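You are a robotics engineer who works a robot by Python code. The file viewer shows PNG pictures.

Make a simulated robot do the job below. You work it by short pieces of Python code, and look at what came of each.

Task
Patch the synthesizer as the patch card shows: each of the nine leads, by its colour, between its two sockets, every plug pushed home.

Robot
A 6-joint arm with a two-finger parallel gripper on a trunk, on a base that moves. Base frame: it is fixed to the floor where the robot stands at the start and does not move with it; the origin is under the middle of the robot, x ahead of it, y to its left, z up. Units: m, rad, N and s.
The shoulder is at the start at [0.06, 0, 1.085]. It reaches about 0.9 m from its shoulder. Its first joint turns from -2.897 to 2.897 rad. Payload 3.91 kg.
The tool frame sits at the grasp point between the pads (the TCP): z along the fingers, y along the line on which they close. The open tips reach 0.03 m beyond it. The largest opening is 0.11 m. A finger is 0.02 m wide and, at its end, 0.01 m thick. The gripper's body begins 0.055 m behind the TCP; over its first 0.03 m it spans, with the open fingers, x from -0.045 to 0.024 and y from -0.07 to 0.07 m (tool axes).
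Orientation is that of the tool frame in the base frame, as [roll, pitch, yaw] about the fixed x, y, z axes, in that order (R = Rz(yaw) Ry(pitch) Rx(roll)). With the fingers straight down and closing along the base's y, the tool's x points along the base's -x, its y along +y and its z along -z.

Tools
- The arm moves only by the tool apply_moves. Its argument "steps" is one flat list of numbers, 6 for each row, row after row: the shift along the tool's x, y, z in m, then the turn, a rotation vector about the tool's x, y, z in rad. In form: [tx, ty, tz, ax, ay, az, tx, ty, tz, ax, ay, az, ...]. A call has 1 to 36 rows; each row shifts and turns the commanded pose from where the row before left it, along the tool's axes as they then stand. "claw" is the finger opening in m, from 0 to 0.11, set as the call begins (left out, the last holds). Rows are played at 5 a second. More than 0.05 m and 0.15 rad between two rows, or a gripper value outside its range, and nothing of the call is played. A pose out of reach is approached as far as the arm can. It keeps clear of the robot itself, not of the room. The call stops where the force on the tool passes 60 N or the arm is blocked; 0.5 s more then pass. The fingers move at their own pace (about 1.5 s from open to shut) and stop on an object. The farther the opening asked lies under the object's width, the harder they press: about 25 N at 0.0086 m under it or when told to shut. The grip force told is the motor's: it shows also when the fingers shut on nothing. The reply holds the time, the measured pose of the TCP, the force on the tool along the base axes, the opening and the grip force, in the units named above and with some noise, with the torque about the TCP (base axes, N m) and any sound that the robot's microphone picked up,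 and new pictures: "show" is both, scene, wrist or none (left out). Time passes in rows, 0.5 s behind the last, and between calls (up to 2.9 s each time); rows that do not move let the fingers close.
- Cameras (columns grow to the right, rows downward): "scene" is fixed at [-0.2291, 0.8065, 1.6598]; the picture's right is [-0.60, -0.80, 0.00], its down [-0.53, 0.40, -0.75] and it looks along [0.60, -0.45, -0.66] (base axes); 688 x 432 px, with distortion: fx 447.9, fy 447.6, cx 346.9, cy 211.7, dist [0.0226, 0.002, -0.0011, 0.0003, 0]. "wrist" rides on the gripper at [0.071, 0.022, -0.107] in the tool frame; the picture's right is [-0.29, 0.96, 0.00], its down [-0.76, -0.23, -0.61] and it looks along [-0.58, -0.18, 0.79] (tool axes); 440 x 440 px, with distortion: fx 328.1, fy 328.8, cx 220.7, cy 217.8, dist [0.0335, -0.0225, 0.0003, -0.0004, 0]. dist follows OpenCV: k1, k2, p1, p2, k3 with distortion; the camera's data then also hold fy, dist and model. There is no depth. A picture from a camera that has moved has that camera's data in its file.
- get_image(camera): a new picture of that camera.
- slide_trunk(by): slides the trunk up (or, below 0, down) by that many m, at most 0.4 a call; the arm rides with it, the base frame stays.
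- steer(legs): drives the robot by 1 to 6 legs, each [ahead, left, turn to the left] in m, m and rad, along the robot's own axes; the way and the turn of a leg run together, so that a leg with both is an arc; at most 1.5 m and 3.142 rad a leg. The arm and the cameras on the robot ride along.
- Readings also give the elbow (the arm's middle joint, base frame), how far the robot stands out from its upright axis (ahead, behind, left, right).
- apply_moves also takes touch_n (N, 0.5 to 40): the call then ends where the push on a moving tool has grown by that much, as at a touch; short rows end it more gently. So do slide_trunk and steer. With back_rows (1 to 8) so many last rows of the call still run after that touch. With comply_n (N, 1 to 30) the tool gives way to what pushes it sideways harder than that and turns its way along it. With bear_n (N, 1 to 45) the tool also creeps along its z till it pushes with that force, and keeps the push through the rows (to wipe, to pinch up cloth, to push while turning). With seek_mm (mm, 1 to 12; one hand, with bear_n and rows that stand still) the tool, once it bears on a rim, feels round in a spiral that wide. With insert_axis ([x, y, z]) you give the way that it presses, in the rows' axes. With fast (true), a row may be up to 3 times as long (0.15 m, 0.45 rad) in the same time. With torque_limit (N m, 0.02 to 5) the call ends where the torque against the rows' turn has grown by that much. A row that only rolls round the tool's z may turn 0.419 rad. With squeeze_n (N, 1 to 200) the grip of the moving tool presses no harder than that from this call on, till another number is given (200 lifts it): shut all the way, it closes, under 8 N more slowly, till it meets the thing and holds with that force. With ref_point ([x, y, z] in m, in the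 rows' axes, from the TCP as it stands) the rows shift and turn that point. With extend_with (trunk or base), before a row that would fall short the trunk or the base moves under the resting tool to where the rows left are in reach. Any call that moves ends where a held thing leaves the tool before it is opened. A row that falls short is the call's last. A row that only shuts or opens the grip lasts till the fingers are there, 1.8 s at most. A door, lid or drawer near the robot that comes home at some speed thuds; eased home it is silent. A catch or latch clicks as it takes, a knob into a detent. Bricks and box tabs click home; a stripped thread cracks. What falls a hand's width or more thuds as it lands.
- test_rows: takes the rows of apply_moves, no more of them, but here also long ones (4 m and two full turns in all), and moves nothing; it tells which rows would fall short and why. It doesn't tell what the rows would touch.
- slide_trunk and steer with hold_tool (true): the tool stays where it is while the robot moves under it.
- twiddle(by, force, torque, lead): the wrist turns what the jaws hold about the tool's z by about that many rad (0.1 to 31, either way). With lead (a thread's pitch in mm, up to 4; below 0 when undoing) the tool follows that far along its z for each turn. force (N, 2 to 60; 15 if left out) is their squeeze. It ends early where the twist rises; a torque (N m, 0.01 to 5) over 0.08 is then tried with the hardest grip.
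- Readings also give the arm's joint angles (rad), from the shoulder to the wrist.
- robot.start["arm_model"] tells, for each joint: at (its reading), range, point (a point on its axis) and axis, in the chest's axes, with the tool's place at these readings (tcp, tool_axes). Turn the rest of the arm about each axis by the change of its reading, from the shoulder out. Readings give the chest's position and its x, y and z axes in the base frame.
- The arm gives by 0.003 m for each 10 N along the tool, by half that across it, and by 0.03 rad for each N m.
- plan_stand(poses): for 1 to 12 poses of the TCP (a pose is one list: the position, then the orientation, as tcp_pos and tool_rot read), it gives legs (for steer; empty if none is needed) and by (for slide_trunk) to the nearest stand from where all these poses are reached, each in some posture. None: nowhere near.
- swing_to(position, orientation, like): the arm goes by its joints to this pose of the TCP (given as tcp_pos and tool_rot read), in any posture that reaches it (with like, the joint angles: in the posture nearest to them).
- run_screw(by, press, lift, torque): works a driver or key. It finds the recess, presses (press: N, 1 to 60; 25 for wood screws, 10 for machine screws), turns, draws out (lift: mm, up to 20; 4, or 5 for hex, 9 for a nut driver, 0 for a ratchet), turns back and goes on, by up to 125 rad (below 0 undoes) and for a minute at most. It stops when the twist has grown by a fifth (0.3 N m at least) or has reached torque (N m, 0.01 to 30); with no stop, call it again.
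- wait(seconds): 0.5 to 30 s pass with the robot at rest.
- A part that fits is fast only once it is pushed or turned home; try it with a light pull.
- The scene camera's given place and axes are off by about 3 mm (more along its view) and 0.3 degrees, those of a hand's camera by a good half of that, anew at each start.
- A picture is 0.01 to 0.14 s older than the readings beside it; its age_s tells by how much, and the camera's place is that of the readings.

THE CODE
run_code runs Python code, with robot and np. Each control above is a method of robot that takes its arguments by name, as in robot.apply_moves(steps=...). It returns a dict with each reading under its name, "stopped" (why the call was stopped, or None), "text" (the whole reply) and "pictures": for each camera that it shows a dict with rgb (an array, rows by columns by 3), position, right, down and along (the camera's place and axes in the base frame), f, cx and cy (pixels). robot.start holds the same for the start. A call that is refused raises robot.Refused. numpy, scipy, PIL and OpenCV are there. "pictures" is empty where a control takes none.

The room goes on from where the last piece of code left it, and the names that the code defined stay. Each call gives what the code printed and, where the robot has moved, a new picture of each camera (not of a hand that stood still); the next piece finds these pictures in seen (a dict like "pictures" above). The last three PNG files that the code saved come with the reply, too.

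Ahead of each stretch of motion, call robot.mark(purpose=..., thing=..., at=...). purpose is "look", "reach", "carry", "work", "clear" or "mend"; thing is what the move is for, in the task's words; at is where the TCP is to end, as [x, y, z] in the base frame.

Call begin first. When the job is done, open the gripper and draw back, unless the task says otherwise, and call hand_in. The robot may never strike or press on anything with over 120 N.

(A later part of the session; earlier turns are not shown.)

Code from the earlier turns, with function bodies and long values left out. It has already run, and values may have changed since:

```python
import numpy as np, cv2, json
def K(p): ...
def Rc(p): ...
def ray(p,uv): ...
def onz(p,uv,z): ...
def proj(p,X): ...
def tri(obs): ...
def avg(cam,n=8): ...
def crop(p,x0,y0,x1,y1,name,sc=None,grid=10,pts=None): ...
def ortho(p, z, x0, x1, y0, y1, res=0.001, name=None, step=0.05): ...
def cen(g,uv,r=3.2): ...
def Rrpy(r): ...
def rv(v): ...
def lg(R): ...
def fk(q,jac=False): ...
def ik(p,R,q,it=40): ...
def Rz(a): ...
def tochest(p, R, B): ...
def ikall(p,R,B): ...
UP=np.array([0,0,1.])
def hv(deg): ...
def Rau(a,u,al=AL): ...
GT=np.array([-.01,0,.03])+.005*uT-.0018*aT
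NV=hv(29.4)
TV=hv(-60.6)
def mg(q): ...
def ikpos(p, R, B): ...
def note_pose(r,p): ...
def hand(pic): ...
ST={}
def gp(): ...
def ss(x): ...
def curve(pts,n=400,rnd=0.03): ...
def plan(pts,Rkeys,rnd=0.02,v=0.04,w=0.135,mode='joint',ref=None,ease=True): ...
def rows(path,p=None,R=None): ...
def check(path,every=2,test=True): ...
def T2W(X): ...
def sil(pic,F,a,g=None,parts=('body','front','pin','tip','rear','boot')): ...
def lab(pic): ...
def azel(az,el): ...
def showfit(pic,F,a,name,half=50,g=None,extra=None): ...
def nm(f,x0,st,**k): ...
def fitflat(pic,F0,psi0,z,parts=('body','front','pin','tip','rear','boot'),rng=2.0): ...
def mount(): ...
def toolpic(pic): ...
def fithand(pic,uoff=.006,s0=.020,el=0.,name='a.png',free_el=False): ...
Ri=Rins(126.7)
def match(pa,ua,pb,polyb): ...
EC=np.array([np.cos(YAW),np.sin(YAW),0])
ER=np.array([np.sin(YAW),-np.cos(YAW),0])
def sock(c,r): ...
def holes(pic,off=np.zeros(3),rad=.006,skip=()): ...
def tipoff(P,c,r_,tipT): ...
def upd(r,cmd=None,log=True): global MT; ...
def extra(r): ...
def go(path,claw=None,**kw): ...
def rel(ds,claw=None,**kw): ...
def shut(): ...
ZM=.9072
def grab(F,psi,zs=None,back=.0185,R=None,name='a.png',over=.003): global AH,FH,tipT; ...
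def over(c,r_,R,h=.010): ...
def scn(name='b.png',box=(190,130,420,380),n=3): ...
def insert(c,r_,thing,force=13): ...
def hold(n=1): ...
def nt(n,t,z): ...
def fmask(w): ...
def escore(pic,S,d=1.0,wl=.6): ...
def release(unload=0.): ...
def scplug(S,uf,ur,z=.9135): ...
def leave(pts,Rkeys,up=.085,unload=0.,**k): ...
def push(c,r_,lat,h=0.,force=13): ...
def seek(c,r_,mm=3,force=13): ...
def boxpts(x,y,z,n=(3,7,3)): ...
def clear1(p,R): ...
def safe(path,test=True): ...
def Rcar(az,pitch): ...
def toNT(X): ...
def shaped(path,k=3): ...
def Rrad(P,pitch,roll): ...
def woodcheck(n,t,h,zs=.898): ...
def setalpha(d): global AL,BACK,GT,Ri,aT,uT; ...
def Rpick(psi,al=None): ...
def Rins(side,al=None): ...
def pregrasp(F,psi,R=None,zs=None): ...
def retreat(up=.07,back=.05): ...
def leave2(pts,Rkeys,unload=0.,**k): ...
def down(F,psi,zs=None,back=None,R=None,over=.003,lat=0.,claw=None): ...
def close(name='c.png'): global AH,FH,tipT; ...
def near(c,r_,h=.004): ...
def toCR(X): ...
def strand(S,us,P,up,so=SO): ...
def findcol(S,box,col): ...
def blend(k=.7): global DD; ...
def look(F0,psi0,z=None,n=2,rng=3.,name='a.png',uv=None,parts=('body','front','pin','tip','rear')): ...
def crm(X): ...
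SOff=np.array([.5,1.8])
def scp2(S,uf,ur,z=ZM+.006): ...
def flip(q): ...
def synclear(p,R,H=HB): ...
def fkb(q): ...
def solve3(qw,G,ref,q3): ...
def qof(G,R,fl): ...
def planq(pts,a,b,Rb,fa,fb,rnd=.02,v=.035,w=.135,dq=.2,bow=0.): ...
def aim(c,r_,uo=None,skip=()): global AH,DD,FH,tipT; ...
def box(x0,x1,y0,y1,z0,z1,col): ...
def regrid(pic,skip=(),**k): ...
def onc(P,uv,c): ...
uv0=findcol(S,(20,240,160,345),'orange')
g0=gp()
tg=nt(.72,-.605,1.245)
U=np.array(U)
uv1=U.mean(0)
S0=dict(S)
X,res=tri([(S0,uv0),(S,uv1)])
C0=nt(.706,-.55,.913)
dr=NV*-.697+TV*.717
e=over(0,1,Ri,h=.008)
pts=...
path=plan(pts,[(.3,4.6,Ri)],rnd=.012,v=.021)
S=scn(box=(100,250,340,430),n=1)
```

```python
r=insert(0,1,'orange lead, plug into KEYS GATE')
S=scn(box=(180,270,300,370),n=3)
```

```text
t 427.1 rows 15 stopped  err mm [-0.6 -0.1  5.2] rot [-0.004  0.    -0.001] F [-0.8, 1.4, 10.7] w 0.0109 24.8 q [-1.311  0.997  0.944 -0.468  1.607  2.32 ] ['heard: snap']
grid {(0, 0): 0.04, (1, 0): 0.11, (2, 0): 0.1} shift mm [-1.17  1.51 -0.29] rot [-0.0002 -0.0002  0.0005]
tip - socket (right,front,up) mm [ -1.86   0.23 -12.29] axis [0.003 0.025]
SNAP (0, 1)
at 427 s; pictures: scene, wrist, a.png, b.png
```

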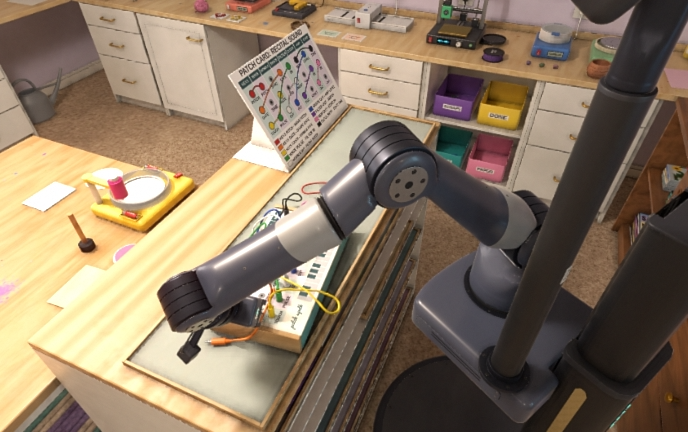

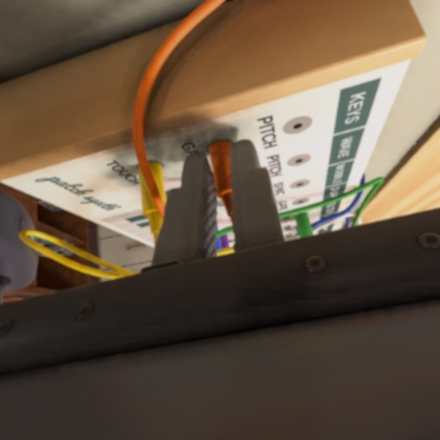

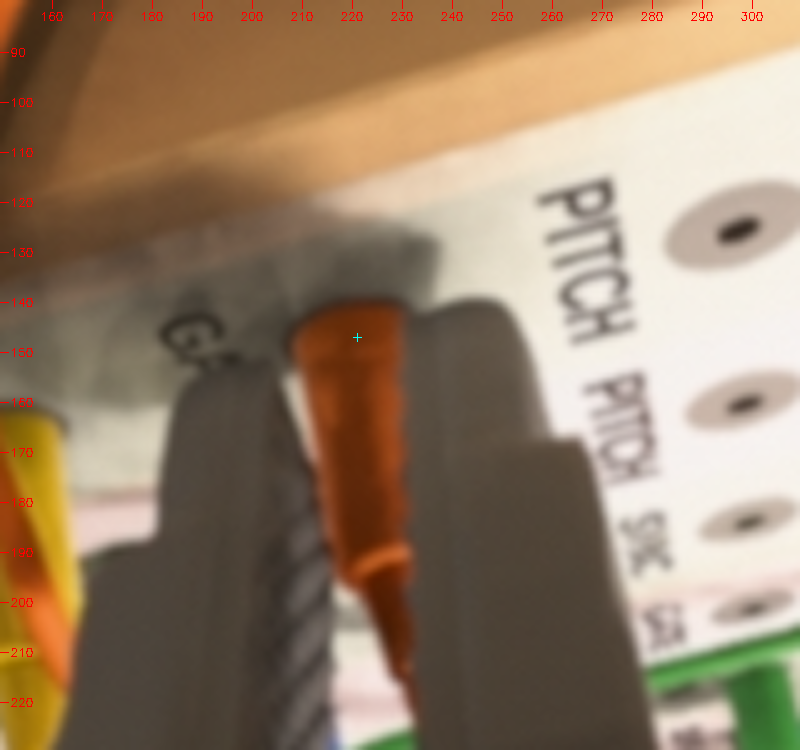

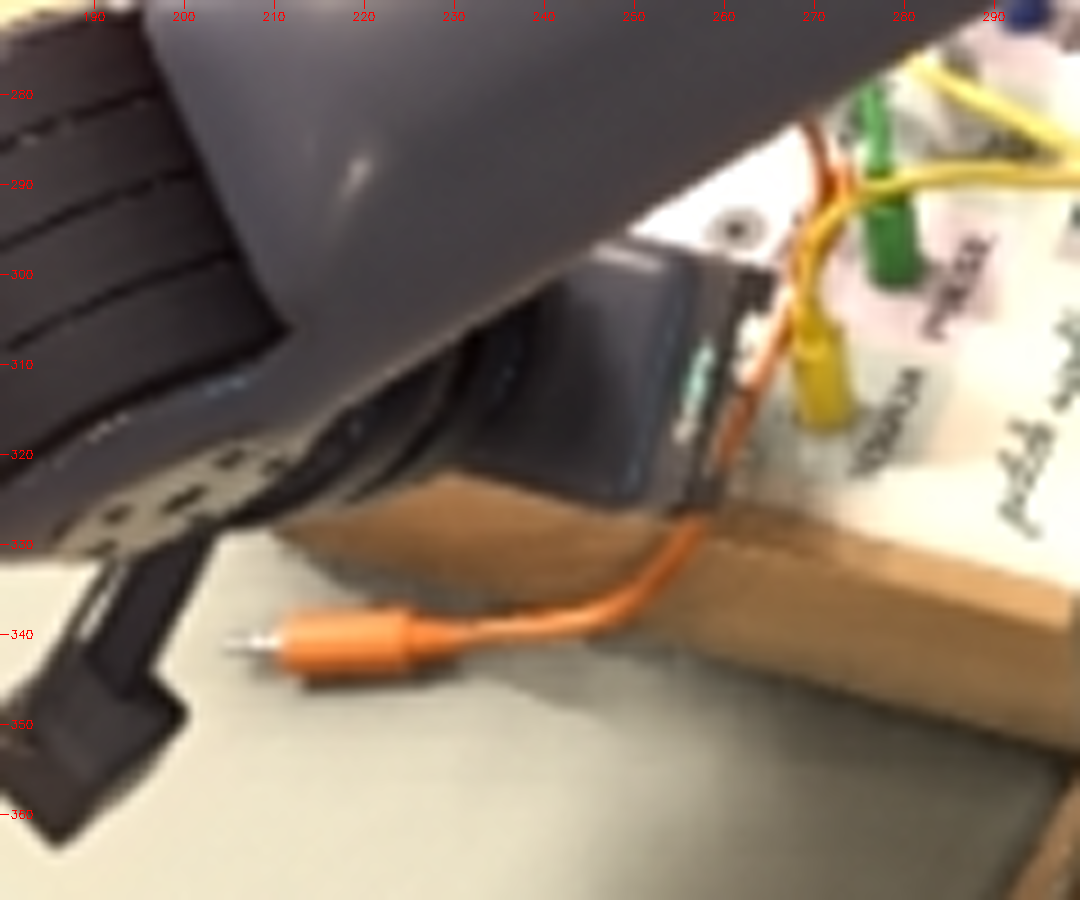

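```python
O2,p2=scp2(S,(211,341),(225,340.3))
for uv in [(212,330),(232,337),(260,344),(299,353.5)]: print('wall foot',crm(onz(S,np.array(uv)-SOff,ZM)))
def fingers(w):
    pts=[]
    for sy in (-1,1):
        for z_,t_,xw in [(.03,.010,.01),(.02,.011,.01),(.01,.012,.01),(.008,.016,.012),(-.01,.017,.012),(-.03,.018,.012),(-.055,.019,.012)]:
            for x in (-xw,xw): pts+= [[x,sy*(w/2+t_),z_],[x,sy*w/2,z_]]
    return np.array(pts)
HB2=np.array([[x,y,z] for x in np.linspace(-.025,.025,6) for y in np.linspace(-.06,.06,13) for z in np.linspace(-.055,-.105,6)]+[[x,y,z] for x in (-.046,-.035) for y in np.linspace(-.025,.025,7) for z in np.linspace(-.073,-.135,9)])
for al in (47,50,55):
    setalpha(al)
    for h in (p2,p2-6,p2-12,p2-17):
        R_=Rpick(h);G=O2-BACK*hv(p2);G[2]=.9135;p_=G-R_@GT
        print(al,round(h),'body',round(synclear(p_,R_,HB2)*1e3),'fingers',round(synclear(p_,R_,fingers(.022))*1e3),'plugs',round(clear1(p_,R_)[0][2]*1e3),flip(ikpos(p_,R_,ST['B'])).round(2))
setalpha(35)
```

```text
plug [0.311 0.723 0.913] [ 0.626 -0.477  0.913] [-0.062 -0.026  0.913] 56 0.026
wall foot [-0.036 -0.04   0.907]
wall foot [-0.04   0.005  0.907]
wall foot [-0.039  0.064  0.907]
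wall foot [-0.037  0.142  0.907]
47 56 body 4 fingers -17 plugs 0 [-1.21  0.79  1.65  1.35 -0.16  1.96]
47 50 body 4 fingers -15 plugs 0 [-1.24  0.8   1.63  1.56 -0.25  1.86]
47 44 body 4 fingers -13 plugs 0 [-1.28  0.81  1.61  1.69 -0.34  1.83]
47 39 body 4 fingers -11 plugs 2 [-1.3   0.82  1.58  1.78 -0.42  1.83]
50 56 body 9 fingers -17 plugs 0 [-1.2   0.79  1.62  1.92 -0.15  1.39]
50 50 body 9 fingers -15 plugs 3 [-1.24  0.79  1.6   1.91 -0.24  1.51]
50 44 body 9 fingers -13 plugs 1 [-1.27  0.81  1.58  1.94 -0.33  1.58]
50 39 body 9 fingers -11 plugs 2 [-1.29  0.82  1.55  1.97 -0.41  1.63]
55 56 body 15 fingers -15 plugs 0 [-1.2   0.79  1.56  2.57 -0.23  0.73]
55 50 body 15 fingers -15 plugs 1 [-1.22  0.8   1.54  2.4  -0.29  1.01]
55 44 body 15 fingers -13 plugs 6 [-1.25  0.8   1.52  2.32 -0.37  1.19]
55 39 body 15 fingers -11 plugs 3 [-1.27  0.81  1.5   2.29 -0.43  1.3 ]
at 427 s; pictures: none, as the robot has not moved
```

```python
ST['p']=ST['p']-.35*np.array([-.0006,-.0001,.0052])
z=ST['R'][:,2]
setalpha(55)
Rq=Rpick(33);Gq=O2+.0075*hv(p2);Gq[2]=.9135
def fingers(w):
    pts=[]
    for sy in (-1,1):
        for z_,t_,xw in [(.03,.010,.01),(.02,.011,.01),(.01,.011,.01),(.008,.014,.012),(-.01,.014,.012),(-.03,.014,.012),(-.055,.015,.012)]:
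            for x in (-xw,xw): pts+= [[x,sy*(w/2+t_),z_],[x,sy*w/2,z_]]
    return np.array(pts)
p_=Gq-Rq@GT;print('at pinch: body',synclear(p_,Rq,HB2).round(4),'fingers',synclear(p_,Rq,fingers(.014)).round(4),(clear1(p_,Rq)[0]*1e3).round(0),flip(ikpos(p_,Rq,ST['B'])).round(2))
pre=Gq+.025*UP-.012*EC+.012*ER
rl=release(.005);p0=ST['p'].copy();ST['p']=rl[0][0];g=gp()
pts=[g-.035*z,g-.06*z+.02*UP,nt(.61,-.49,1.035),pre+.04*UP,pre]
pq,qs=planq(pts,1.3,4,Rq,False,True,rnd=.025,bow=-.25);ST['p']=p0
path=rl+pq
print(len(path));print(robot.test_rows(steps=rows(path[:36]))['text'])
for i in range(0,len(pq),2):
    p,R=pq[i];print(i,toNT(p+R@GT),qs[i].round(2),(clear1(p,R)[0]*1e3).round(0))
print(qs[:,4].round(2));p,R=pq[-1];print((clear1(p,R)[0]*1e3).round(0),synclear(p,R,fingers(.018)))
```

```text
at pinch: body 0.0145 fingers 0.0069 [ 55.  14.   5. 513.] [-1.27  0.89  1.35  2.36 -0.55  1.3 ]
25
every row is in reach
0 [ 0.569 -0.417  0.989] [-1.32  0.99  0.9  -0.46  1.65  2.31] [111.  88.  82. 557.]
2 [ 0.569 -0.436  1.021] [-1.31  0.92  0.89 -0.36  1.62  2.25] [163. 131. 117. 570.]
4 [ 0.571 -0.442  1.029] [-1.24  0.8   1.01 -0.17  1.42  2.18] [184. 148. 122. 554.]
6 [ 0.574 -0.448  1.034] [-1.16  0.7   1.15  0.03  1.2   2.11] [193. 152. 120. 534.]
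8 [ 0.579 -0.454  1.037] [-1.09  0.62  1.29  0.25  0.97  2.02] [186. 145. 112. 517.]
10 [ 0.584 -0.461  1.038] [-1.04  0.57  1.45  0.51  0.72  1.93] [174. 133. 101. 502.]
12 [ 0.591 -0.469  1.036] [-1.05  0.54  1.59  0.8   0.45  1.81] [160. 119.  90. 494.]
14 [ 0.599 -0.477  1.032] [-1.12  0.54  1.67  1.15  0.16  1.68] [148. 108.  76. 501.]
16 [ 0.606 -0.484  1.024] [-1.22  0.58  1.67  1.55 -0.12  1.54] [138.  97.  69. 518.]
18 [ 0.612 -0.488  1.011] [-1.3   0.64  1.57  1.93 -0.36  1.39] [131.  92.  64. 531.]
20 [ 0.616 -0.49   0.993] [-1.32  0.72  1.43  2.29 -0.56  1.26] [126.  87.  55. 542.]
22 [ 0.619 -0.491  0.951] [-1.31  0.81  1.35  2.43 -0.62  1.25] [ 92.  51.  22. 533.]
[ 1.65  1.71  1.62  1.52  1.42  1.31  1.2   1.09  0.97  0.85  0.72  0.59
  0.45  0.31  0.16  0.02 -0.12 -0.25 -0.36 -0.47 -0.56 -0.65 -0.62 -0.6 ]
[ 80.  39.  15. 531.] 0.018142027943572357
at 427 s; pictures: scene, wrist
```

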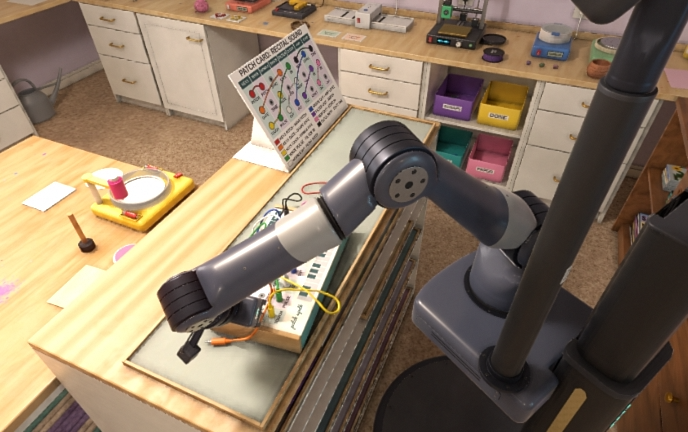

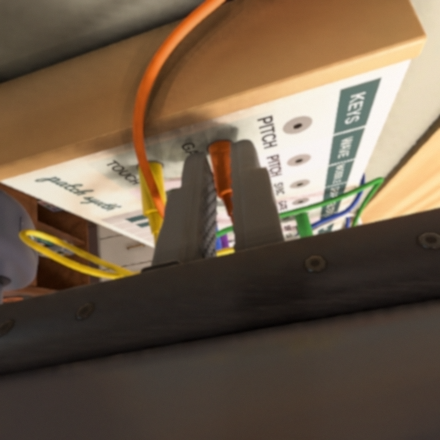

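```python
pre=Gq+.035*UP-.014*EC+.028*ER
rl=release(.005);p0=ST['p'].copy();ST['p']=rl[0][0];g=gp()
pts=[g-.035*z,g-.06*z+.02*UP,nt(.595,-.49,1.035),pre+.035*UP,pre]
pq,qs=planq(pts,1.3,4,Rq,False,True,rnd=.025,bow=-.25);ST['p']=p0
path=rl+pq
print(len(path),robot.test_rows(steps=rows(path[:36]))['text'],qs[:,4].round(2),np.array([clear1(*x)[0] for x in path]).min(0).round(3))
robot.mark(purpose='mend',thing='orange lead, second plug lying against the cheek',at=[float(x) for x in path[-1][0]])
go(path,claw=.018)
F,psi=look(O2,p2,rng=6.)
S=scn(box=(170,230,350,390),n=2)
```

```text
25 every row is in reach [ 1.65  1.72  1.62  1.52  1.42  1.32  1.21  1.09  0.98  0.86  0.73  0.6
  0.46  0.32  0.18  0.03 -0.11 -0.24 -0.36 -0.46 -0.56 -0.64 -0.63 -0.61] [0.09  0.049 0.027 0.496]
t 433.2 rows 25 stopped  err mm [-1.8 -1.3  1.8] rot [-0.    -0.     0.002] F [0.2, 0.7, 0.2] w 0.018 0.0 q [-1.328  0.787  1.403  2.395 -0.614  1.3  ] []
plug [0.3031 0.7142 0.9122] [ 0.615 -0.473  0.912] 46.2 score 3.85 shift [ 1.8  0.2 -0. ]
at 433 s; pictures: scene, wrist, a.png, b.png
```

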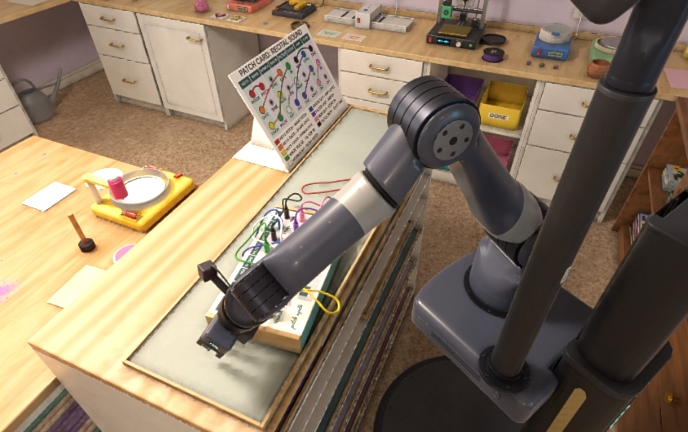

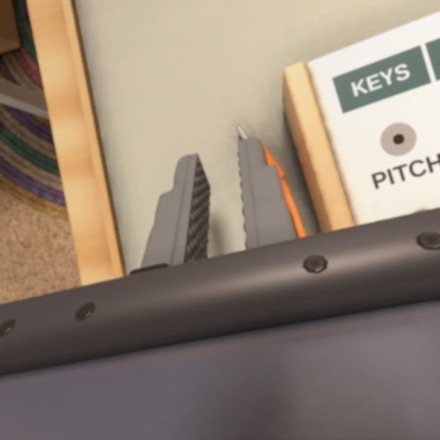

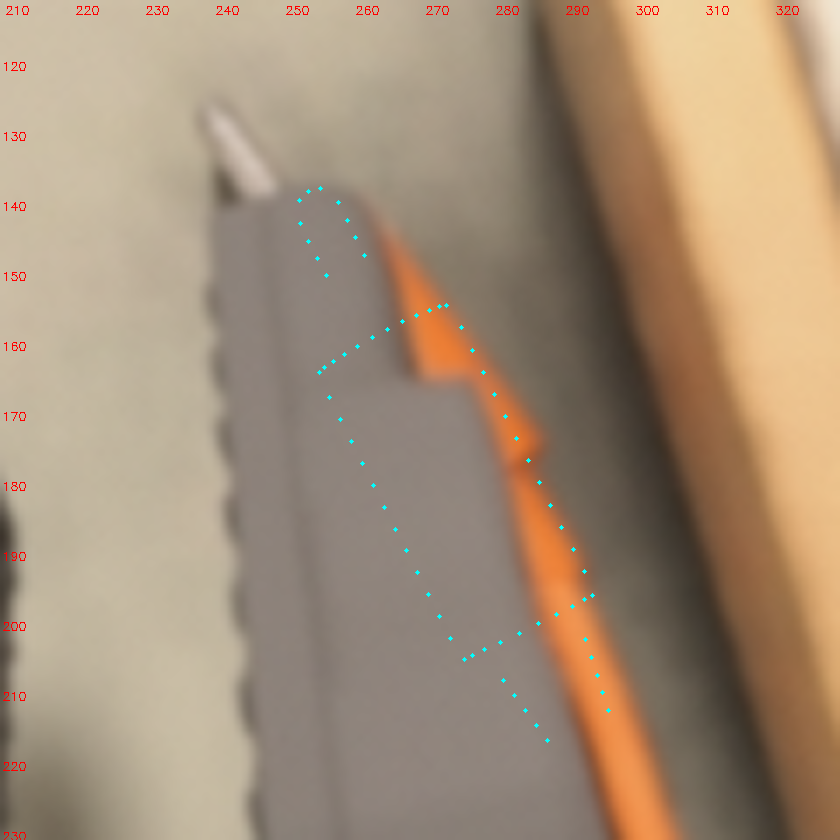

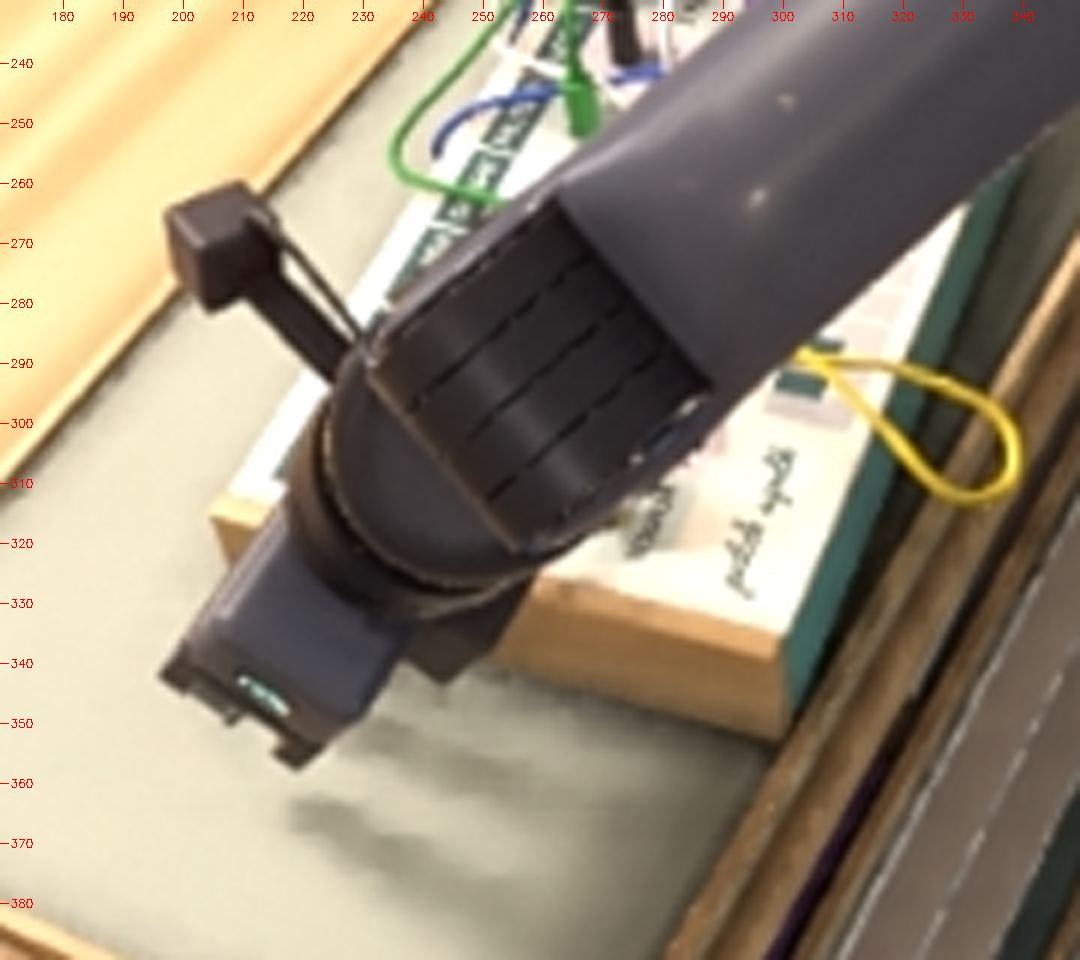

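```python
W=ST['W'];zc=ZM+.0055
tip=onz(W,(237.8,125.3),zc);e1=onz(W,(262.5,143),zc);e2=onz(W,(285.3,173.5),zc);d=e2-e1
psi=np.degrees(np.arctan2(-d[1],-d[0]));F=tip-.0138*hv(psi);print('tip',crm(tip),'F',crm(F),psi,'scene F',crm(O2))
showfit(W,F,hv(psi),'a.png',half=60)
print('cheek top edge',[crm(onz(W,uv,.955)) for uv in [(284,70),(296,120),(310,170),(325,225)]])
print('cheek foot',[crm(onz(W,uv,ZM)) for uv in [(284,100),(296,160),(316,220)]])
print('socket',crm(onz(W,(398.5,139),.9525)))
```

```text
tip [-0.067 -0.037  0.913] F [-0.063 -0.024  0.913] 55.9237330375414 scene F [-0.062 -0.026  0.913]
cheek top edge [array([-0.039, -0.042,  0.955]), array([-0.041, -0.02 ,  0.955]), array([-0.041,  0.002,  0.955]), array([-0.042,  0.027,  0.955])]
cheek foot [array([-0.038, -0.043,  0.907]), array([-0.041, -0.008,  0.907]), array([-0.041,  0.029,  0.907])]
socket [-0.003  0.001  0.952]
at 433 s; pictures: a.png
```

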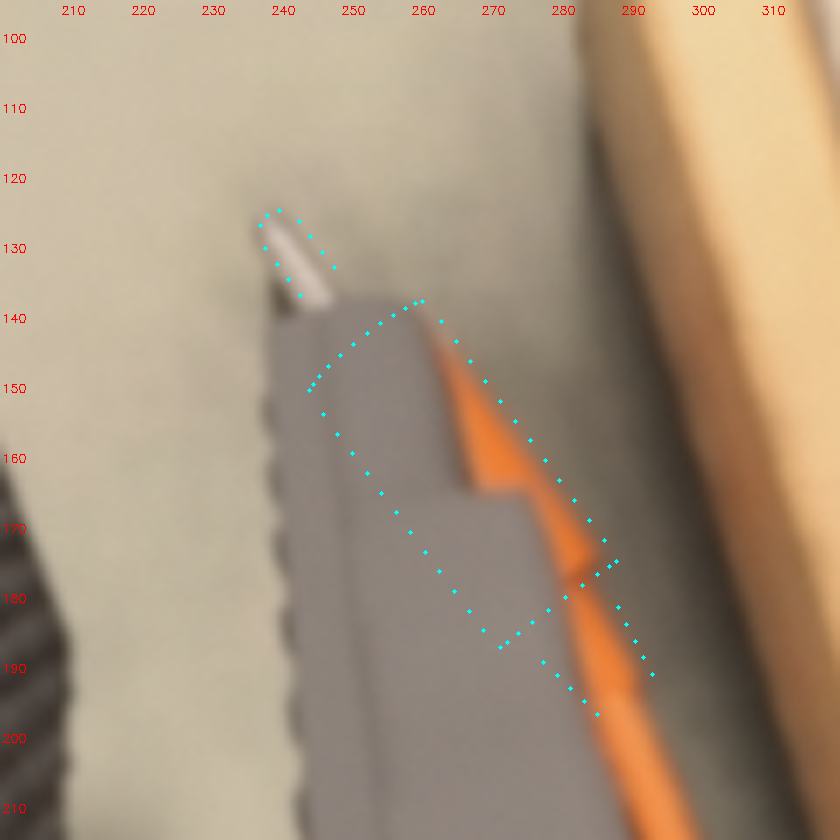

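```python
st,z=down(F,psi,R=Rq,back=-.009,lat=-.002,claw=.013)
W=avg('wrist',2);crop(W,170,100,320,250,'a.png',grid=10)
```

```text
t 436.8 rows 16 stopped stopped in row 15: the force on the tool changed by as much  err mm [0.3 0.4 3.9] rot [-0.001 -0.001  0.   ] F [0.1, -0.3, 0.8] w 0.0125 0.1 q [-1.279  0.887  1.349  2.36  -0.553  1.304] []
grip z 0.9129
at 437 s; pictures: scene, wrist, a.png
```

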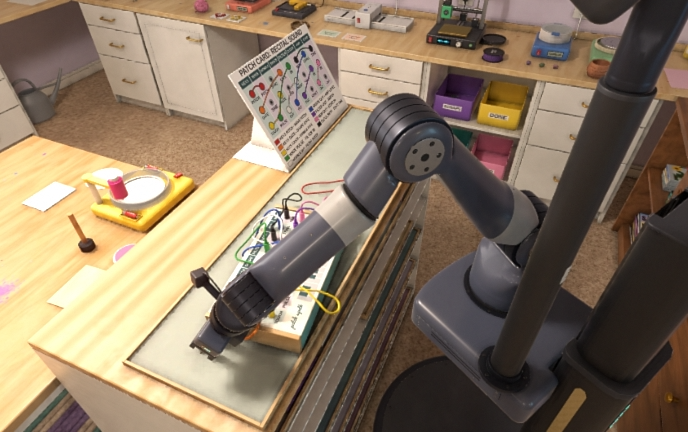

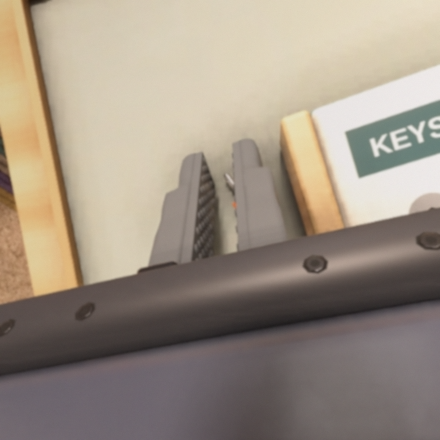

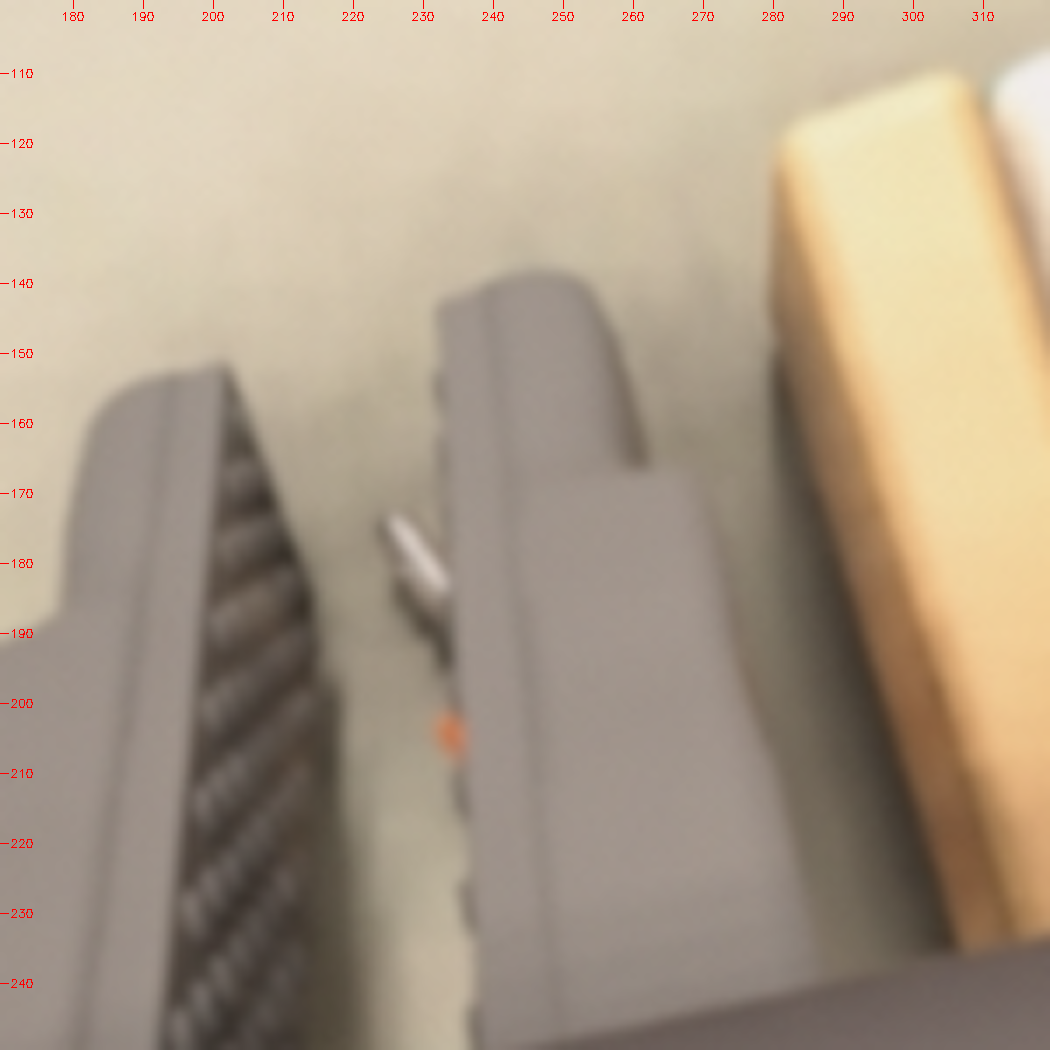

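```python
r=shut()
W=avg('wrist',2);crop(W,170,100,320,250,'a.png',grid=10)
if r['width']>.0008:
    g=gp();path=plan([g+.002*UP-.004*EC,g+.002*UP-.05*EC+.004*ER,g+.0005*UP-.052*EC+.004*ER],[],v=.012,rnd=.002)
    robot.mark(purpose='mend',thing='orange lead, second plug drawn away from the cheek',at=[float(x) for x in path[-1][0]])
    go(path)
    W=avg('wrist',2);crop(W,170,100,320,250,'c.png',grid=10)
S=scn(box=(170,230,350,390),n=2)
```

```text
t 437.5 rows 1 stopped  err mm [1.  0.1 0.4] rot [-0.001 -0.001  0.001] F [0.3, 0.4, 1.1] w 0.0022 24.6 q [-1.278  0.887  1.347  2.36  -0.553  1.302] []
t 439.0 rows 6 stopped  err mm [-0.8  0.8  0.5] rot [-0.002 -0.     0.001] F [-0.5, 0.1, 0.0] w 0.0022 25.0 q [-1.361  0.949  1.216  2.409 -0.651  1.306] []
at 439 s; pictures: scene, wrist, a.png, c.png, b.png
```

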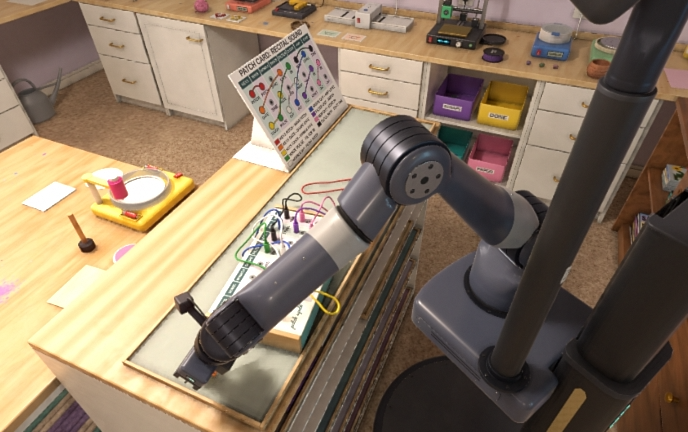

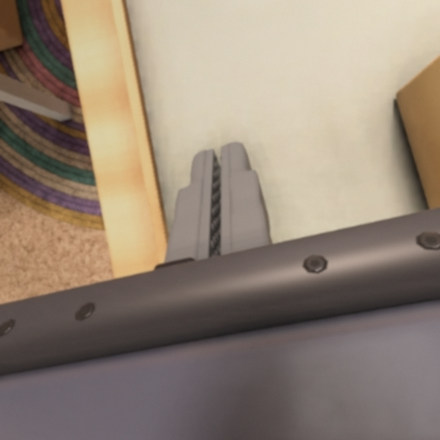

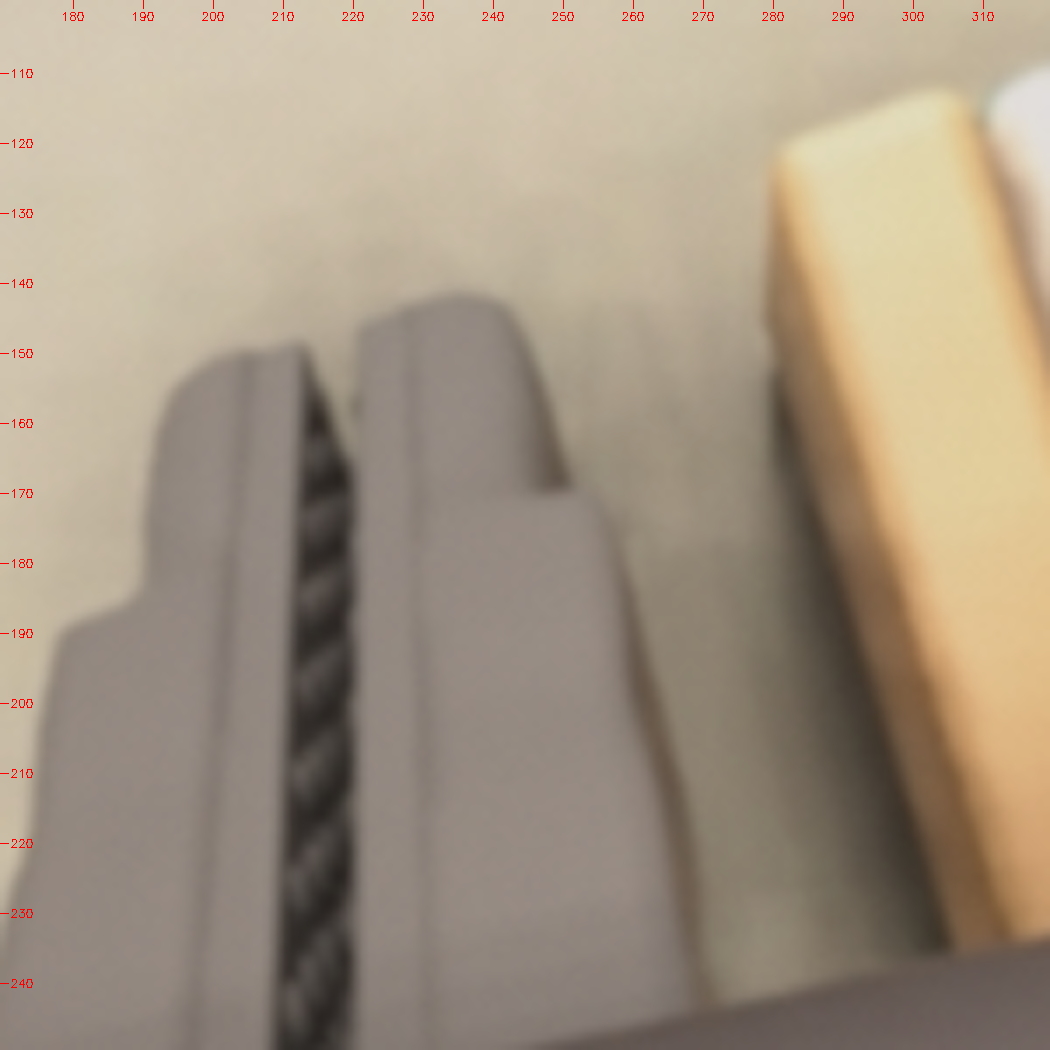

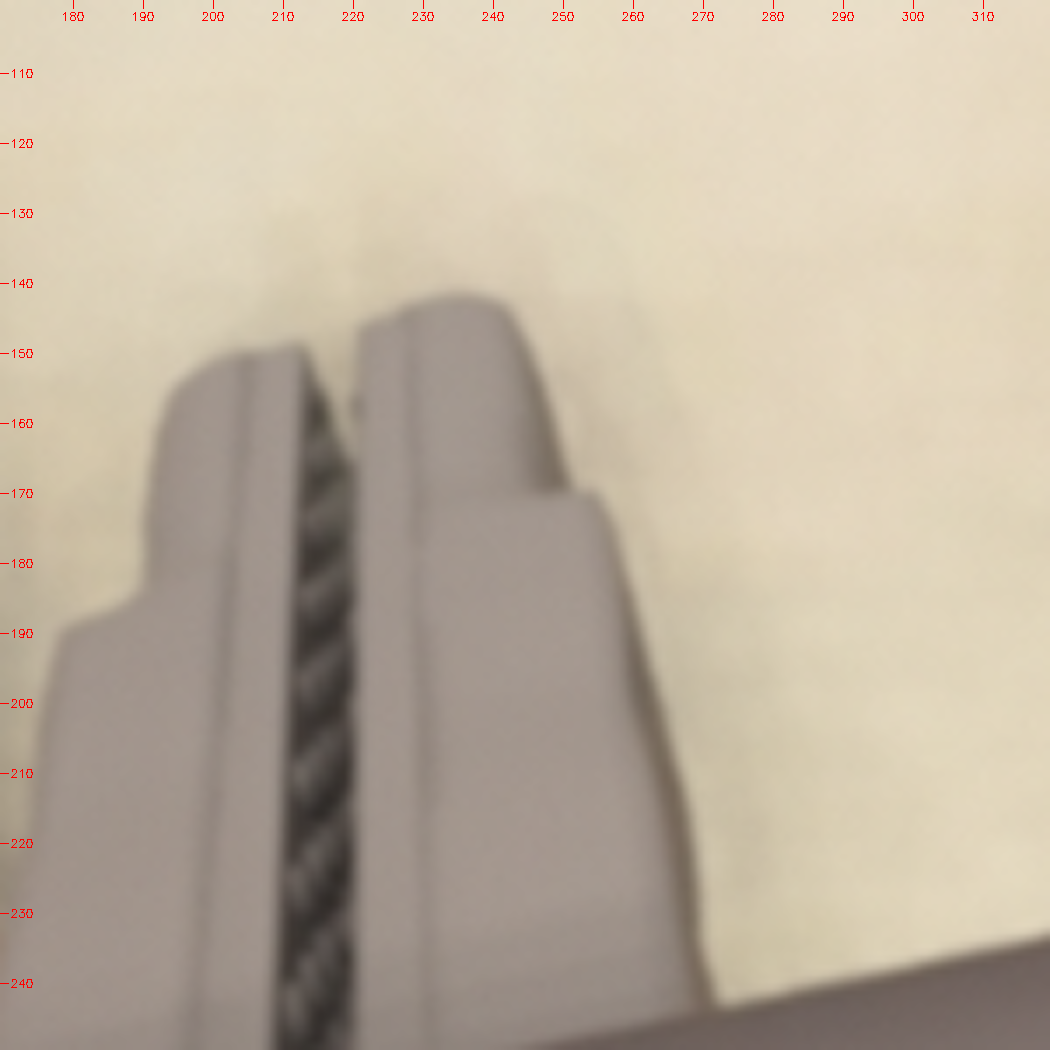

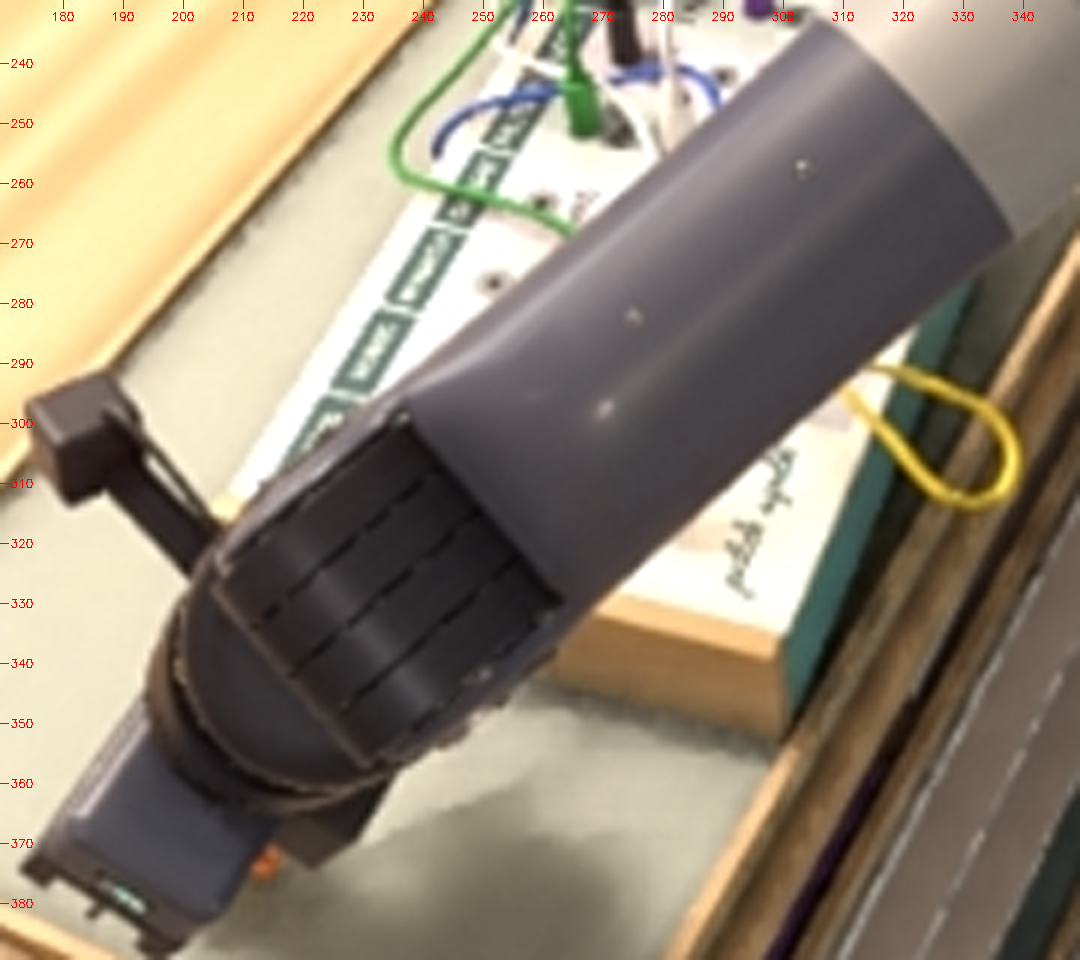

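```python
F0=gp()-.009*hv(33);F0[2]=ZM+.005
setalpha(38)
pre,Rp=pregrasp(F0,35);pre+=.003*UP
p_=np.r_[(F0-BACK*hv(35))[:2],.9135]-Rp@GT;print('body clear',synclear(p_,Rp,HB2).round(4),(clear1(p_,Rp)[0]*1e3).round(0),flip(ikpos(p_,Rp,ST['B'])).round(2))
g=gp()
path=hold(1)+plan([g+.016*UP,pre],[(.7,2,Rp,'slerp')],v=.018,rnd=.008,w=.11)
print(robot.test_rows(steps=rows(path))['text'])
robot.mark(purpose='reach',thing='orange lead, second plug',at=[float(x) for x in path[-1][0]])
go(path,claw=.023)
F,psi=look(F0,38,rng=8.)
```

```text
body clear 0.0271 [ 29.  18.  57. 577.] [-1.47  0.93  1.47  1.64 -0.64  2.11]
every row is in reach
t 441.3 rows 7 stopped  err mm [-1.1  0.2 -0.3] rot [ 0.002 -0.002  0.002] F [0.3, -0.5, 0.3] w 0.023 0.1 q [-1.485  0.866  1.496  1.684 -0.653  2.059] []
plug [0.2754 0.7629 0.9122] [ 0.614 -0.529  0.912] 56.0 score 2.38 shift [ 1.  -0.9 -0. ]
at 441 s; pictures: scene, wrist, a.png
```

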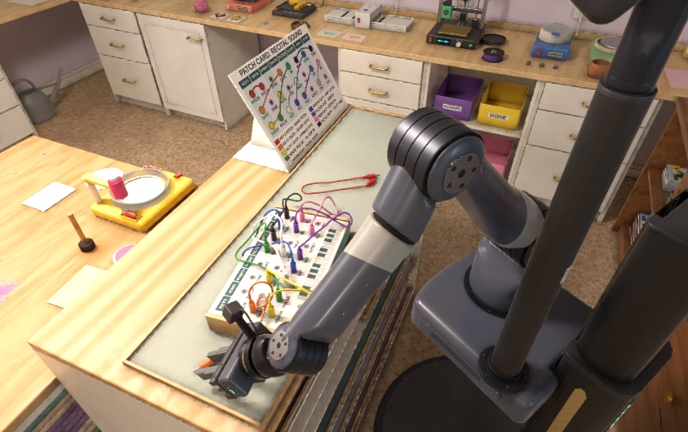

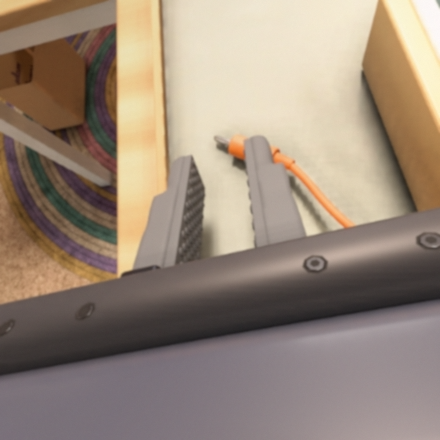

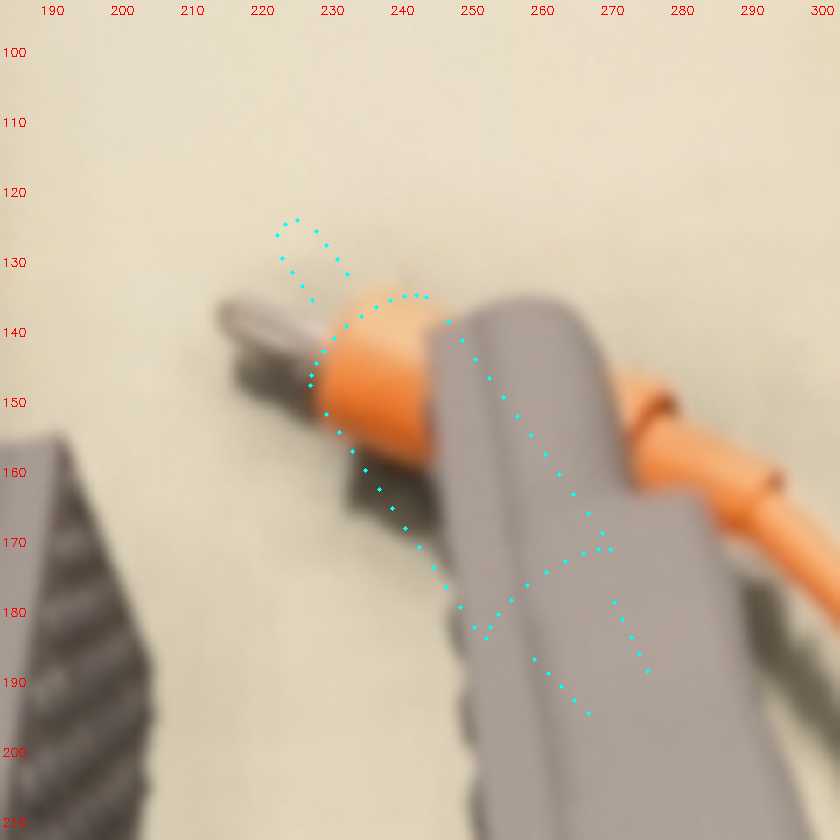

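```python
W=ST['W'];a=onz(W,(214,137),zc);b=onz(W,(291,166),zc);d=a-b;p2=np.degrees(np.arctan2(d[1],d[0]));print(p2,np.linalg.norm(d))
F,psi=look(a-.0138*hv(p2),p2,rng=2.);print(crm(F))
HM=np.r_[HB2,np.array([[.045*np.cos(a),.045*np.sin(a),z] for a in np.arange(0,6.28,.26) for z in (-.105,-.115,-.125,-.14,-.16,-.18,-.215,-.25)]),np.array([[x,y,z] for x in (.06,.098) for y in (.003,.045) for z in (-.095,-.135)])]
for al in (47,50,53,56):
    setalpha(al)
    for h in (psi-8,psi,psi+8):
        R_=Rpick(h);G=F-BACK*hv(psi);G[2]=.9135;p_=G-R_@GT
        print(al,round(h),'body',round(synclear(p_,R_,HB2)*1e3),'fingers',round(synclear(p_,R_,fingers(.022))*1e3),'plugs',round(clear1(p_,R_)[0][2]*1e3),ikpos(p_,R_,ST['B']).round(2))
setalpha(38)
S=scn(box=(200,240,320,350),n=3)
```

```text
87.39197957755718 0.04729765248235606
plug [0.2742 0.7641 0.9122] [ 0.614 -0.531  0.912] 87.8 score 3.18 shift [ 1.  -0.9 -0. ]
[-0.116 -0.021  0.912]
47 80 body 4 fingers 15 plugs 0 [-1.15  0.83  1.56  1.47  0.17  1.5 ]
47 88 body 4 fingers 14 plugs 0 [-1.11  0.84  1.53  1.36  0.29  1.47]
47 96 body 4 fingers 14 plugs 0 [-1.07  0.86  1.49  1.26  0.42  1.44]
50 80 body 9 fingers 18 plugs 6 [-1.16  0.83  1.53  0.98  0.18  1.99]
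50 88 body 9 fingers 17 plugs 0 [-1.12  0.84  1.5   1.08  0.3   1.76]
50 96 body 9 fingers 17 plugs 0 [-1.08  0.86  1.46  1.07  0.42  1.63]
53 80 body 12 fingers 19 plugs 11 [-1.16  0.83  1.49  0.64  0.23  2.32]
53 88 body 12 fingers 19 plugs 0 [-1.12  0.84  1.47  0.83  0.33  2.01]
53 96 body 12 fingers 19 plugs 0 [-1.09  0.86  1.43  0.89  0.44  1.82]
56 80 body 16 fingers 21 plugs 11 [-1.17  0.84  1.45  0.44  0.3   2.53]
56 88 body 16 fingers 20 plugs 3 [-1.13  0.85  1.43  0.63  0.38  2.2 ]
56 96 body 16 fingers 20 plugs 4 [-1.1   0.86  1.4   0.73  0.47  1.98]
at 441 s; pictures: a.png, b.png
```

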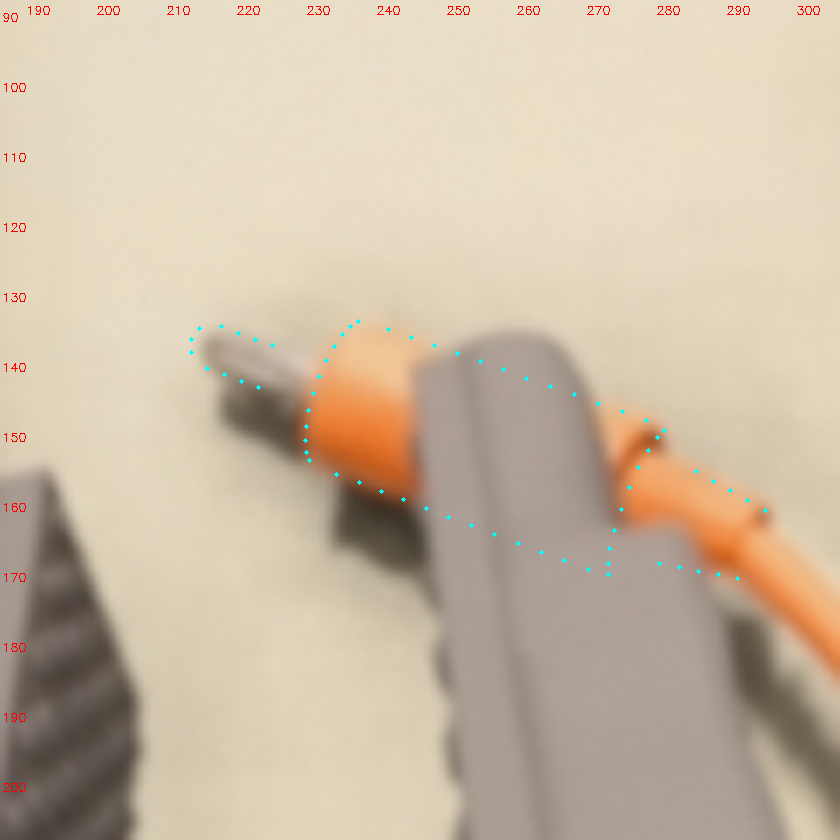

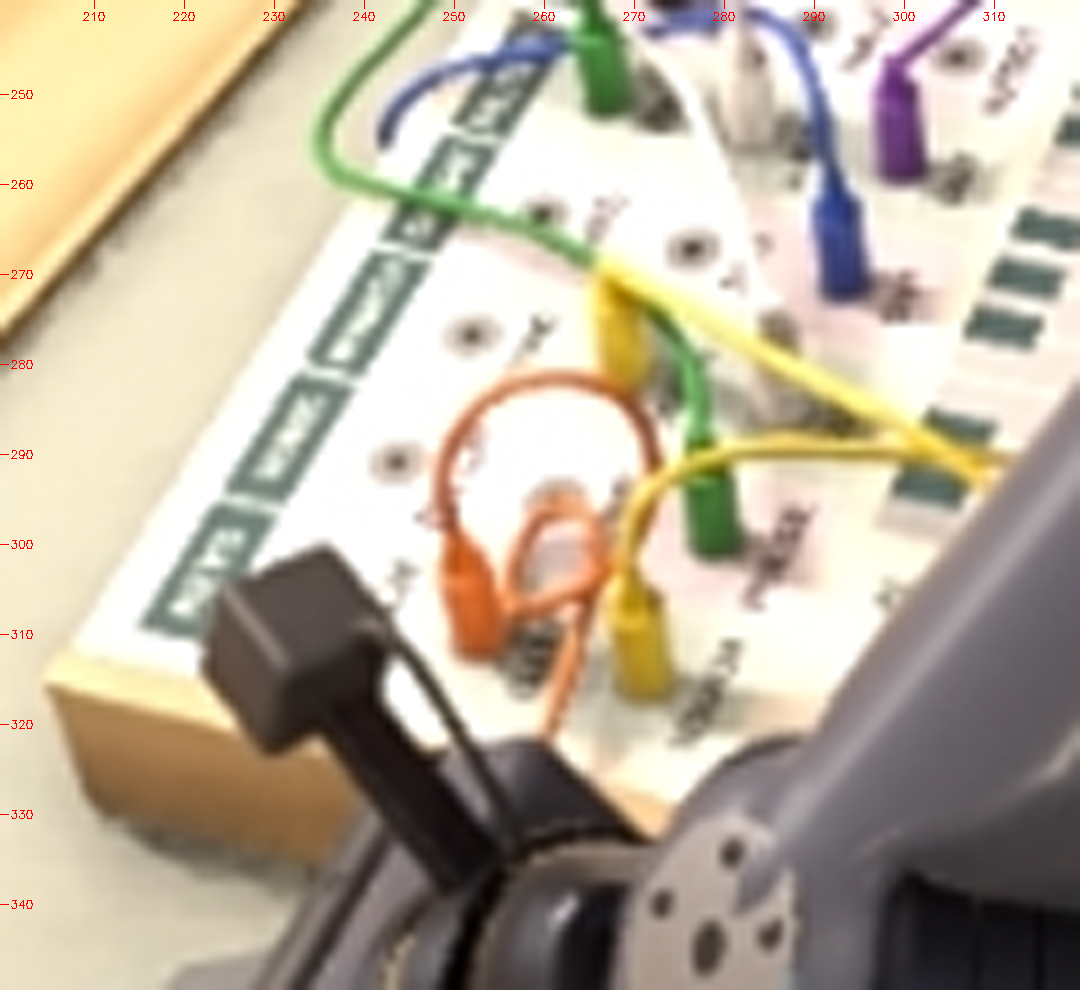

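```python
setalpha(52);Rp=Rpick(78);G=F-BACK*hv(psi);G[2]=ZM+.005;pre=G-.008*Rp[:,2]+.014*UP+.001*hv(168)
print('at grip',(clear1(G+.0013*UP-Rp@GT,Rp)[0]*1e3).round(0))
g=gp();pts=[g+.035*UP,pre+.04*UP,pre]
path,qs=planq(pts,.3,2.3,Rp,True,False,rnd=.015,v=.025)
print(len(path),robot.test_rows(steps=rows(path[:36]))['text']);print(qs[:,3:].round(2).tolist());C=np.array([clear1(*x)[0] for x in path]);print((C[:,:3]*1e3).round(0).tolist())
```

```text
at grip [ 51.  10.  10. 507.]
10 every row is in reach
[[1.71, -0.65, 2.02], [1.55, -0.54, 2.09], [1.38, -0.41, 2.16], [1.2, -0.27, 2.24], [1.01, -0.14, 2.32], [0.83, -0.01, 2.4], [0.65, 0.13, 2.47], [0.48, 0.25, 2.55], [0.53, 0.24, 2.47], [0.57, 0.22, 2.43]]
[[61.0, 32.0, 57.0], [70.0, 35.0, 47.0], [76.0, 39.0, 37.0], [82.0, 43.0, 31.0], [87.0, 46.0, 24.0], [92.0, 51.0, 22.0], [97.0, 56.0, 27.0], [97.0, 56.0, 29.0], [78.0, 37.0, 16.0], [70.0, 29.0, 15.0]]
at 441 s; pictures: scene, wrist
```

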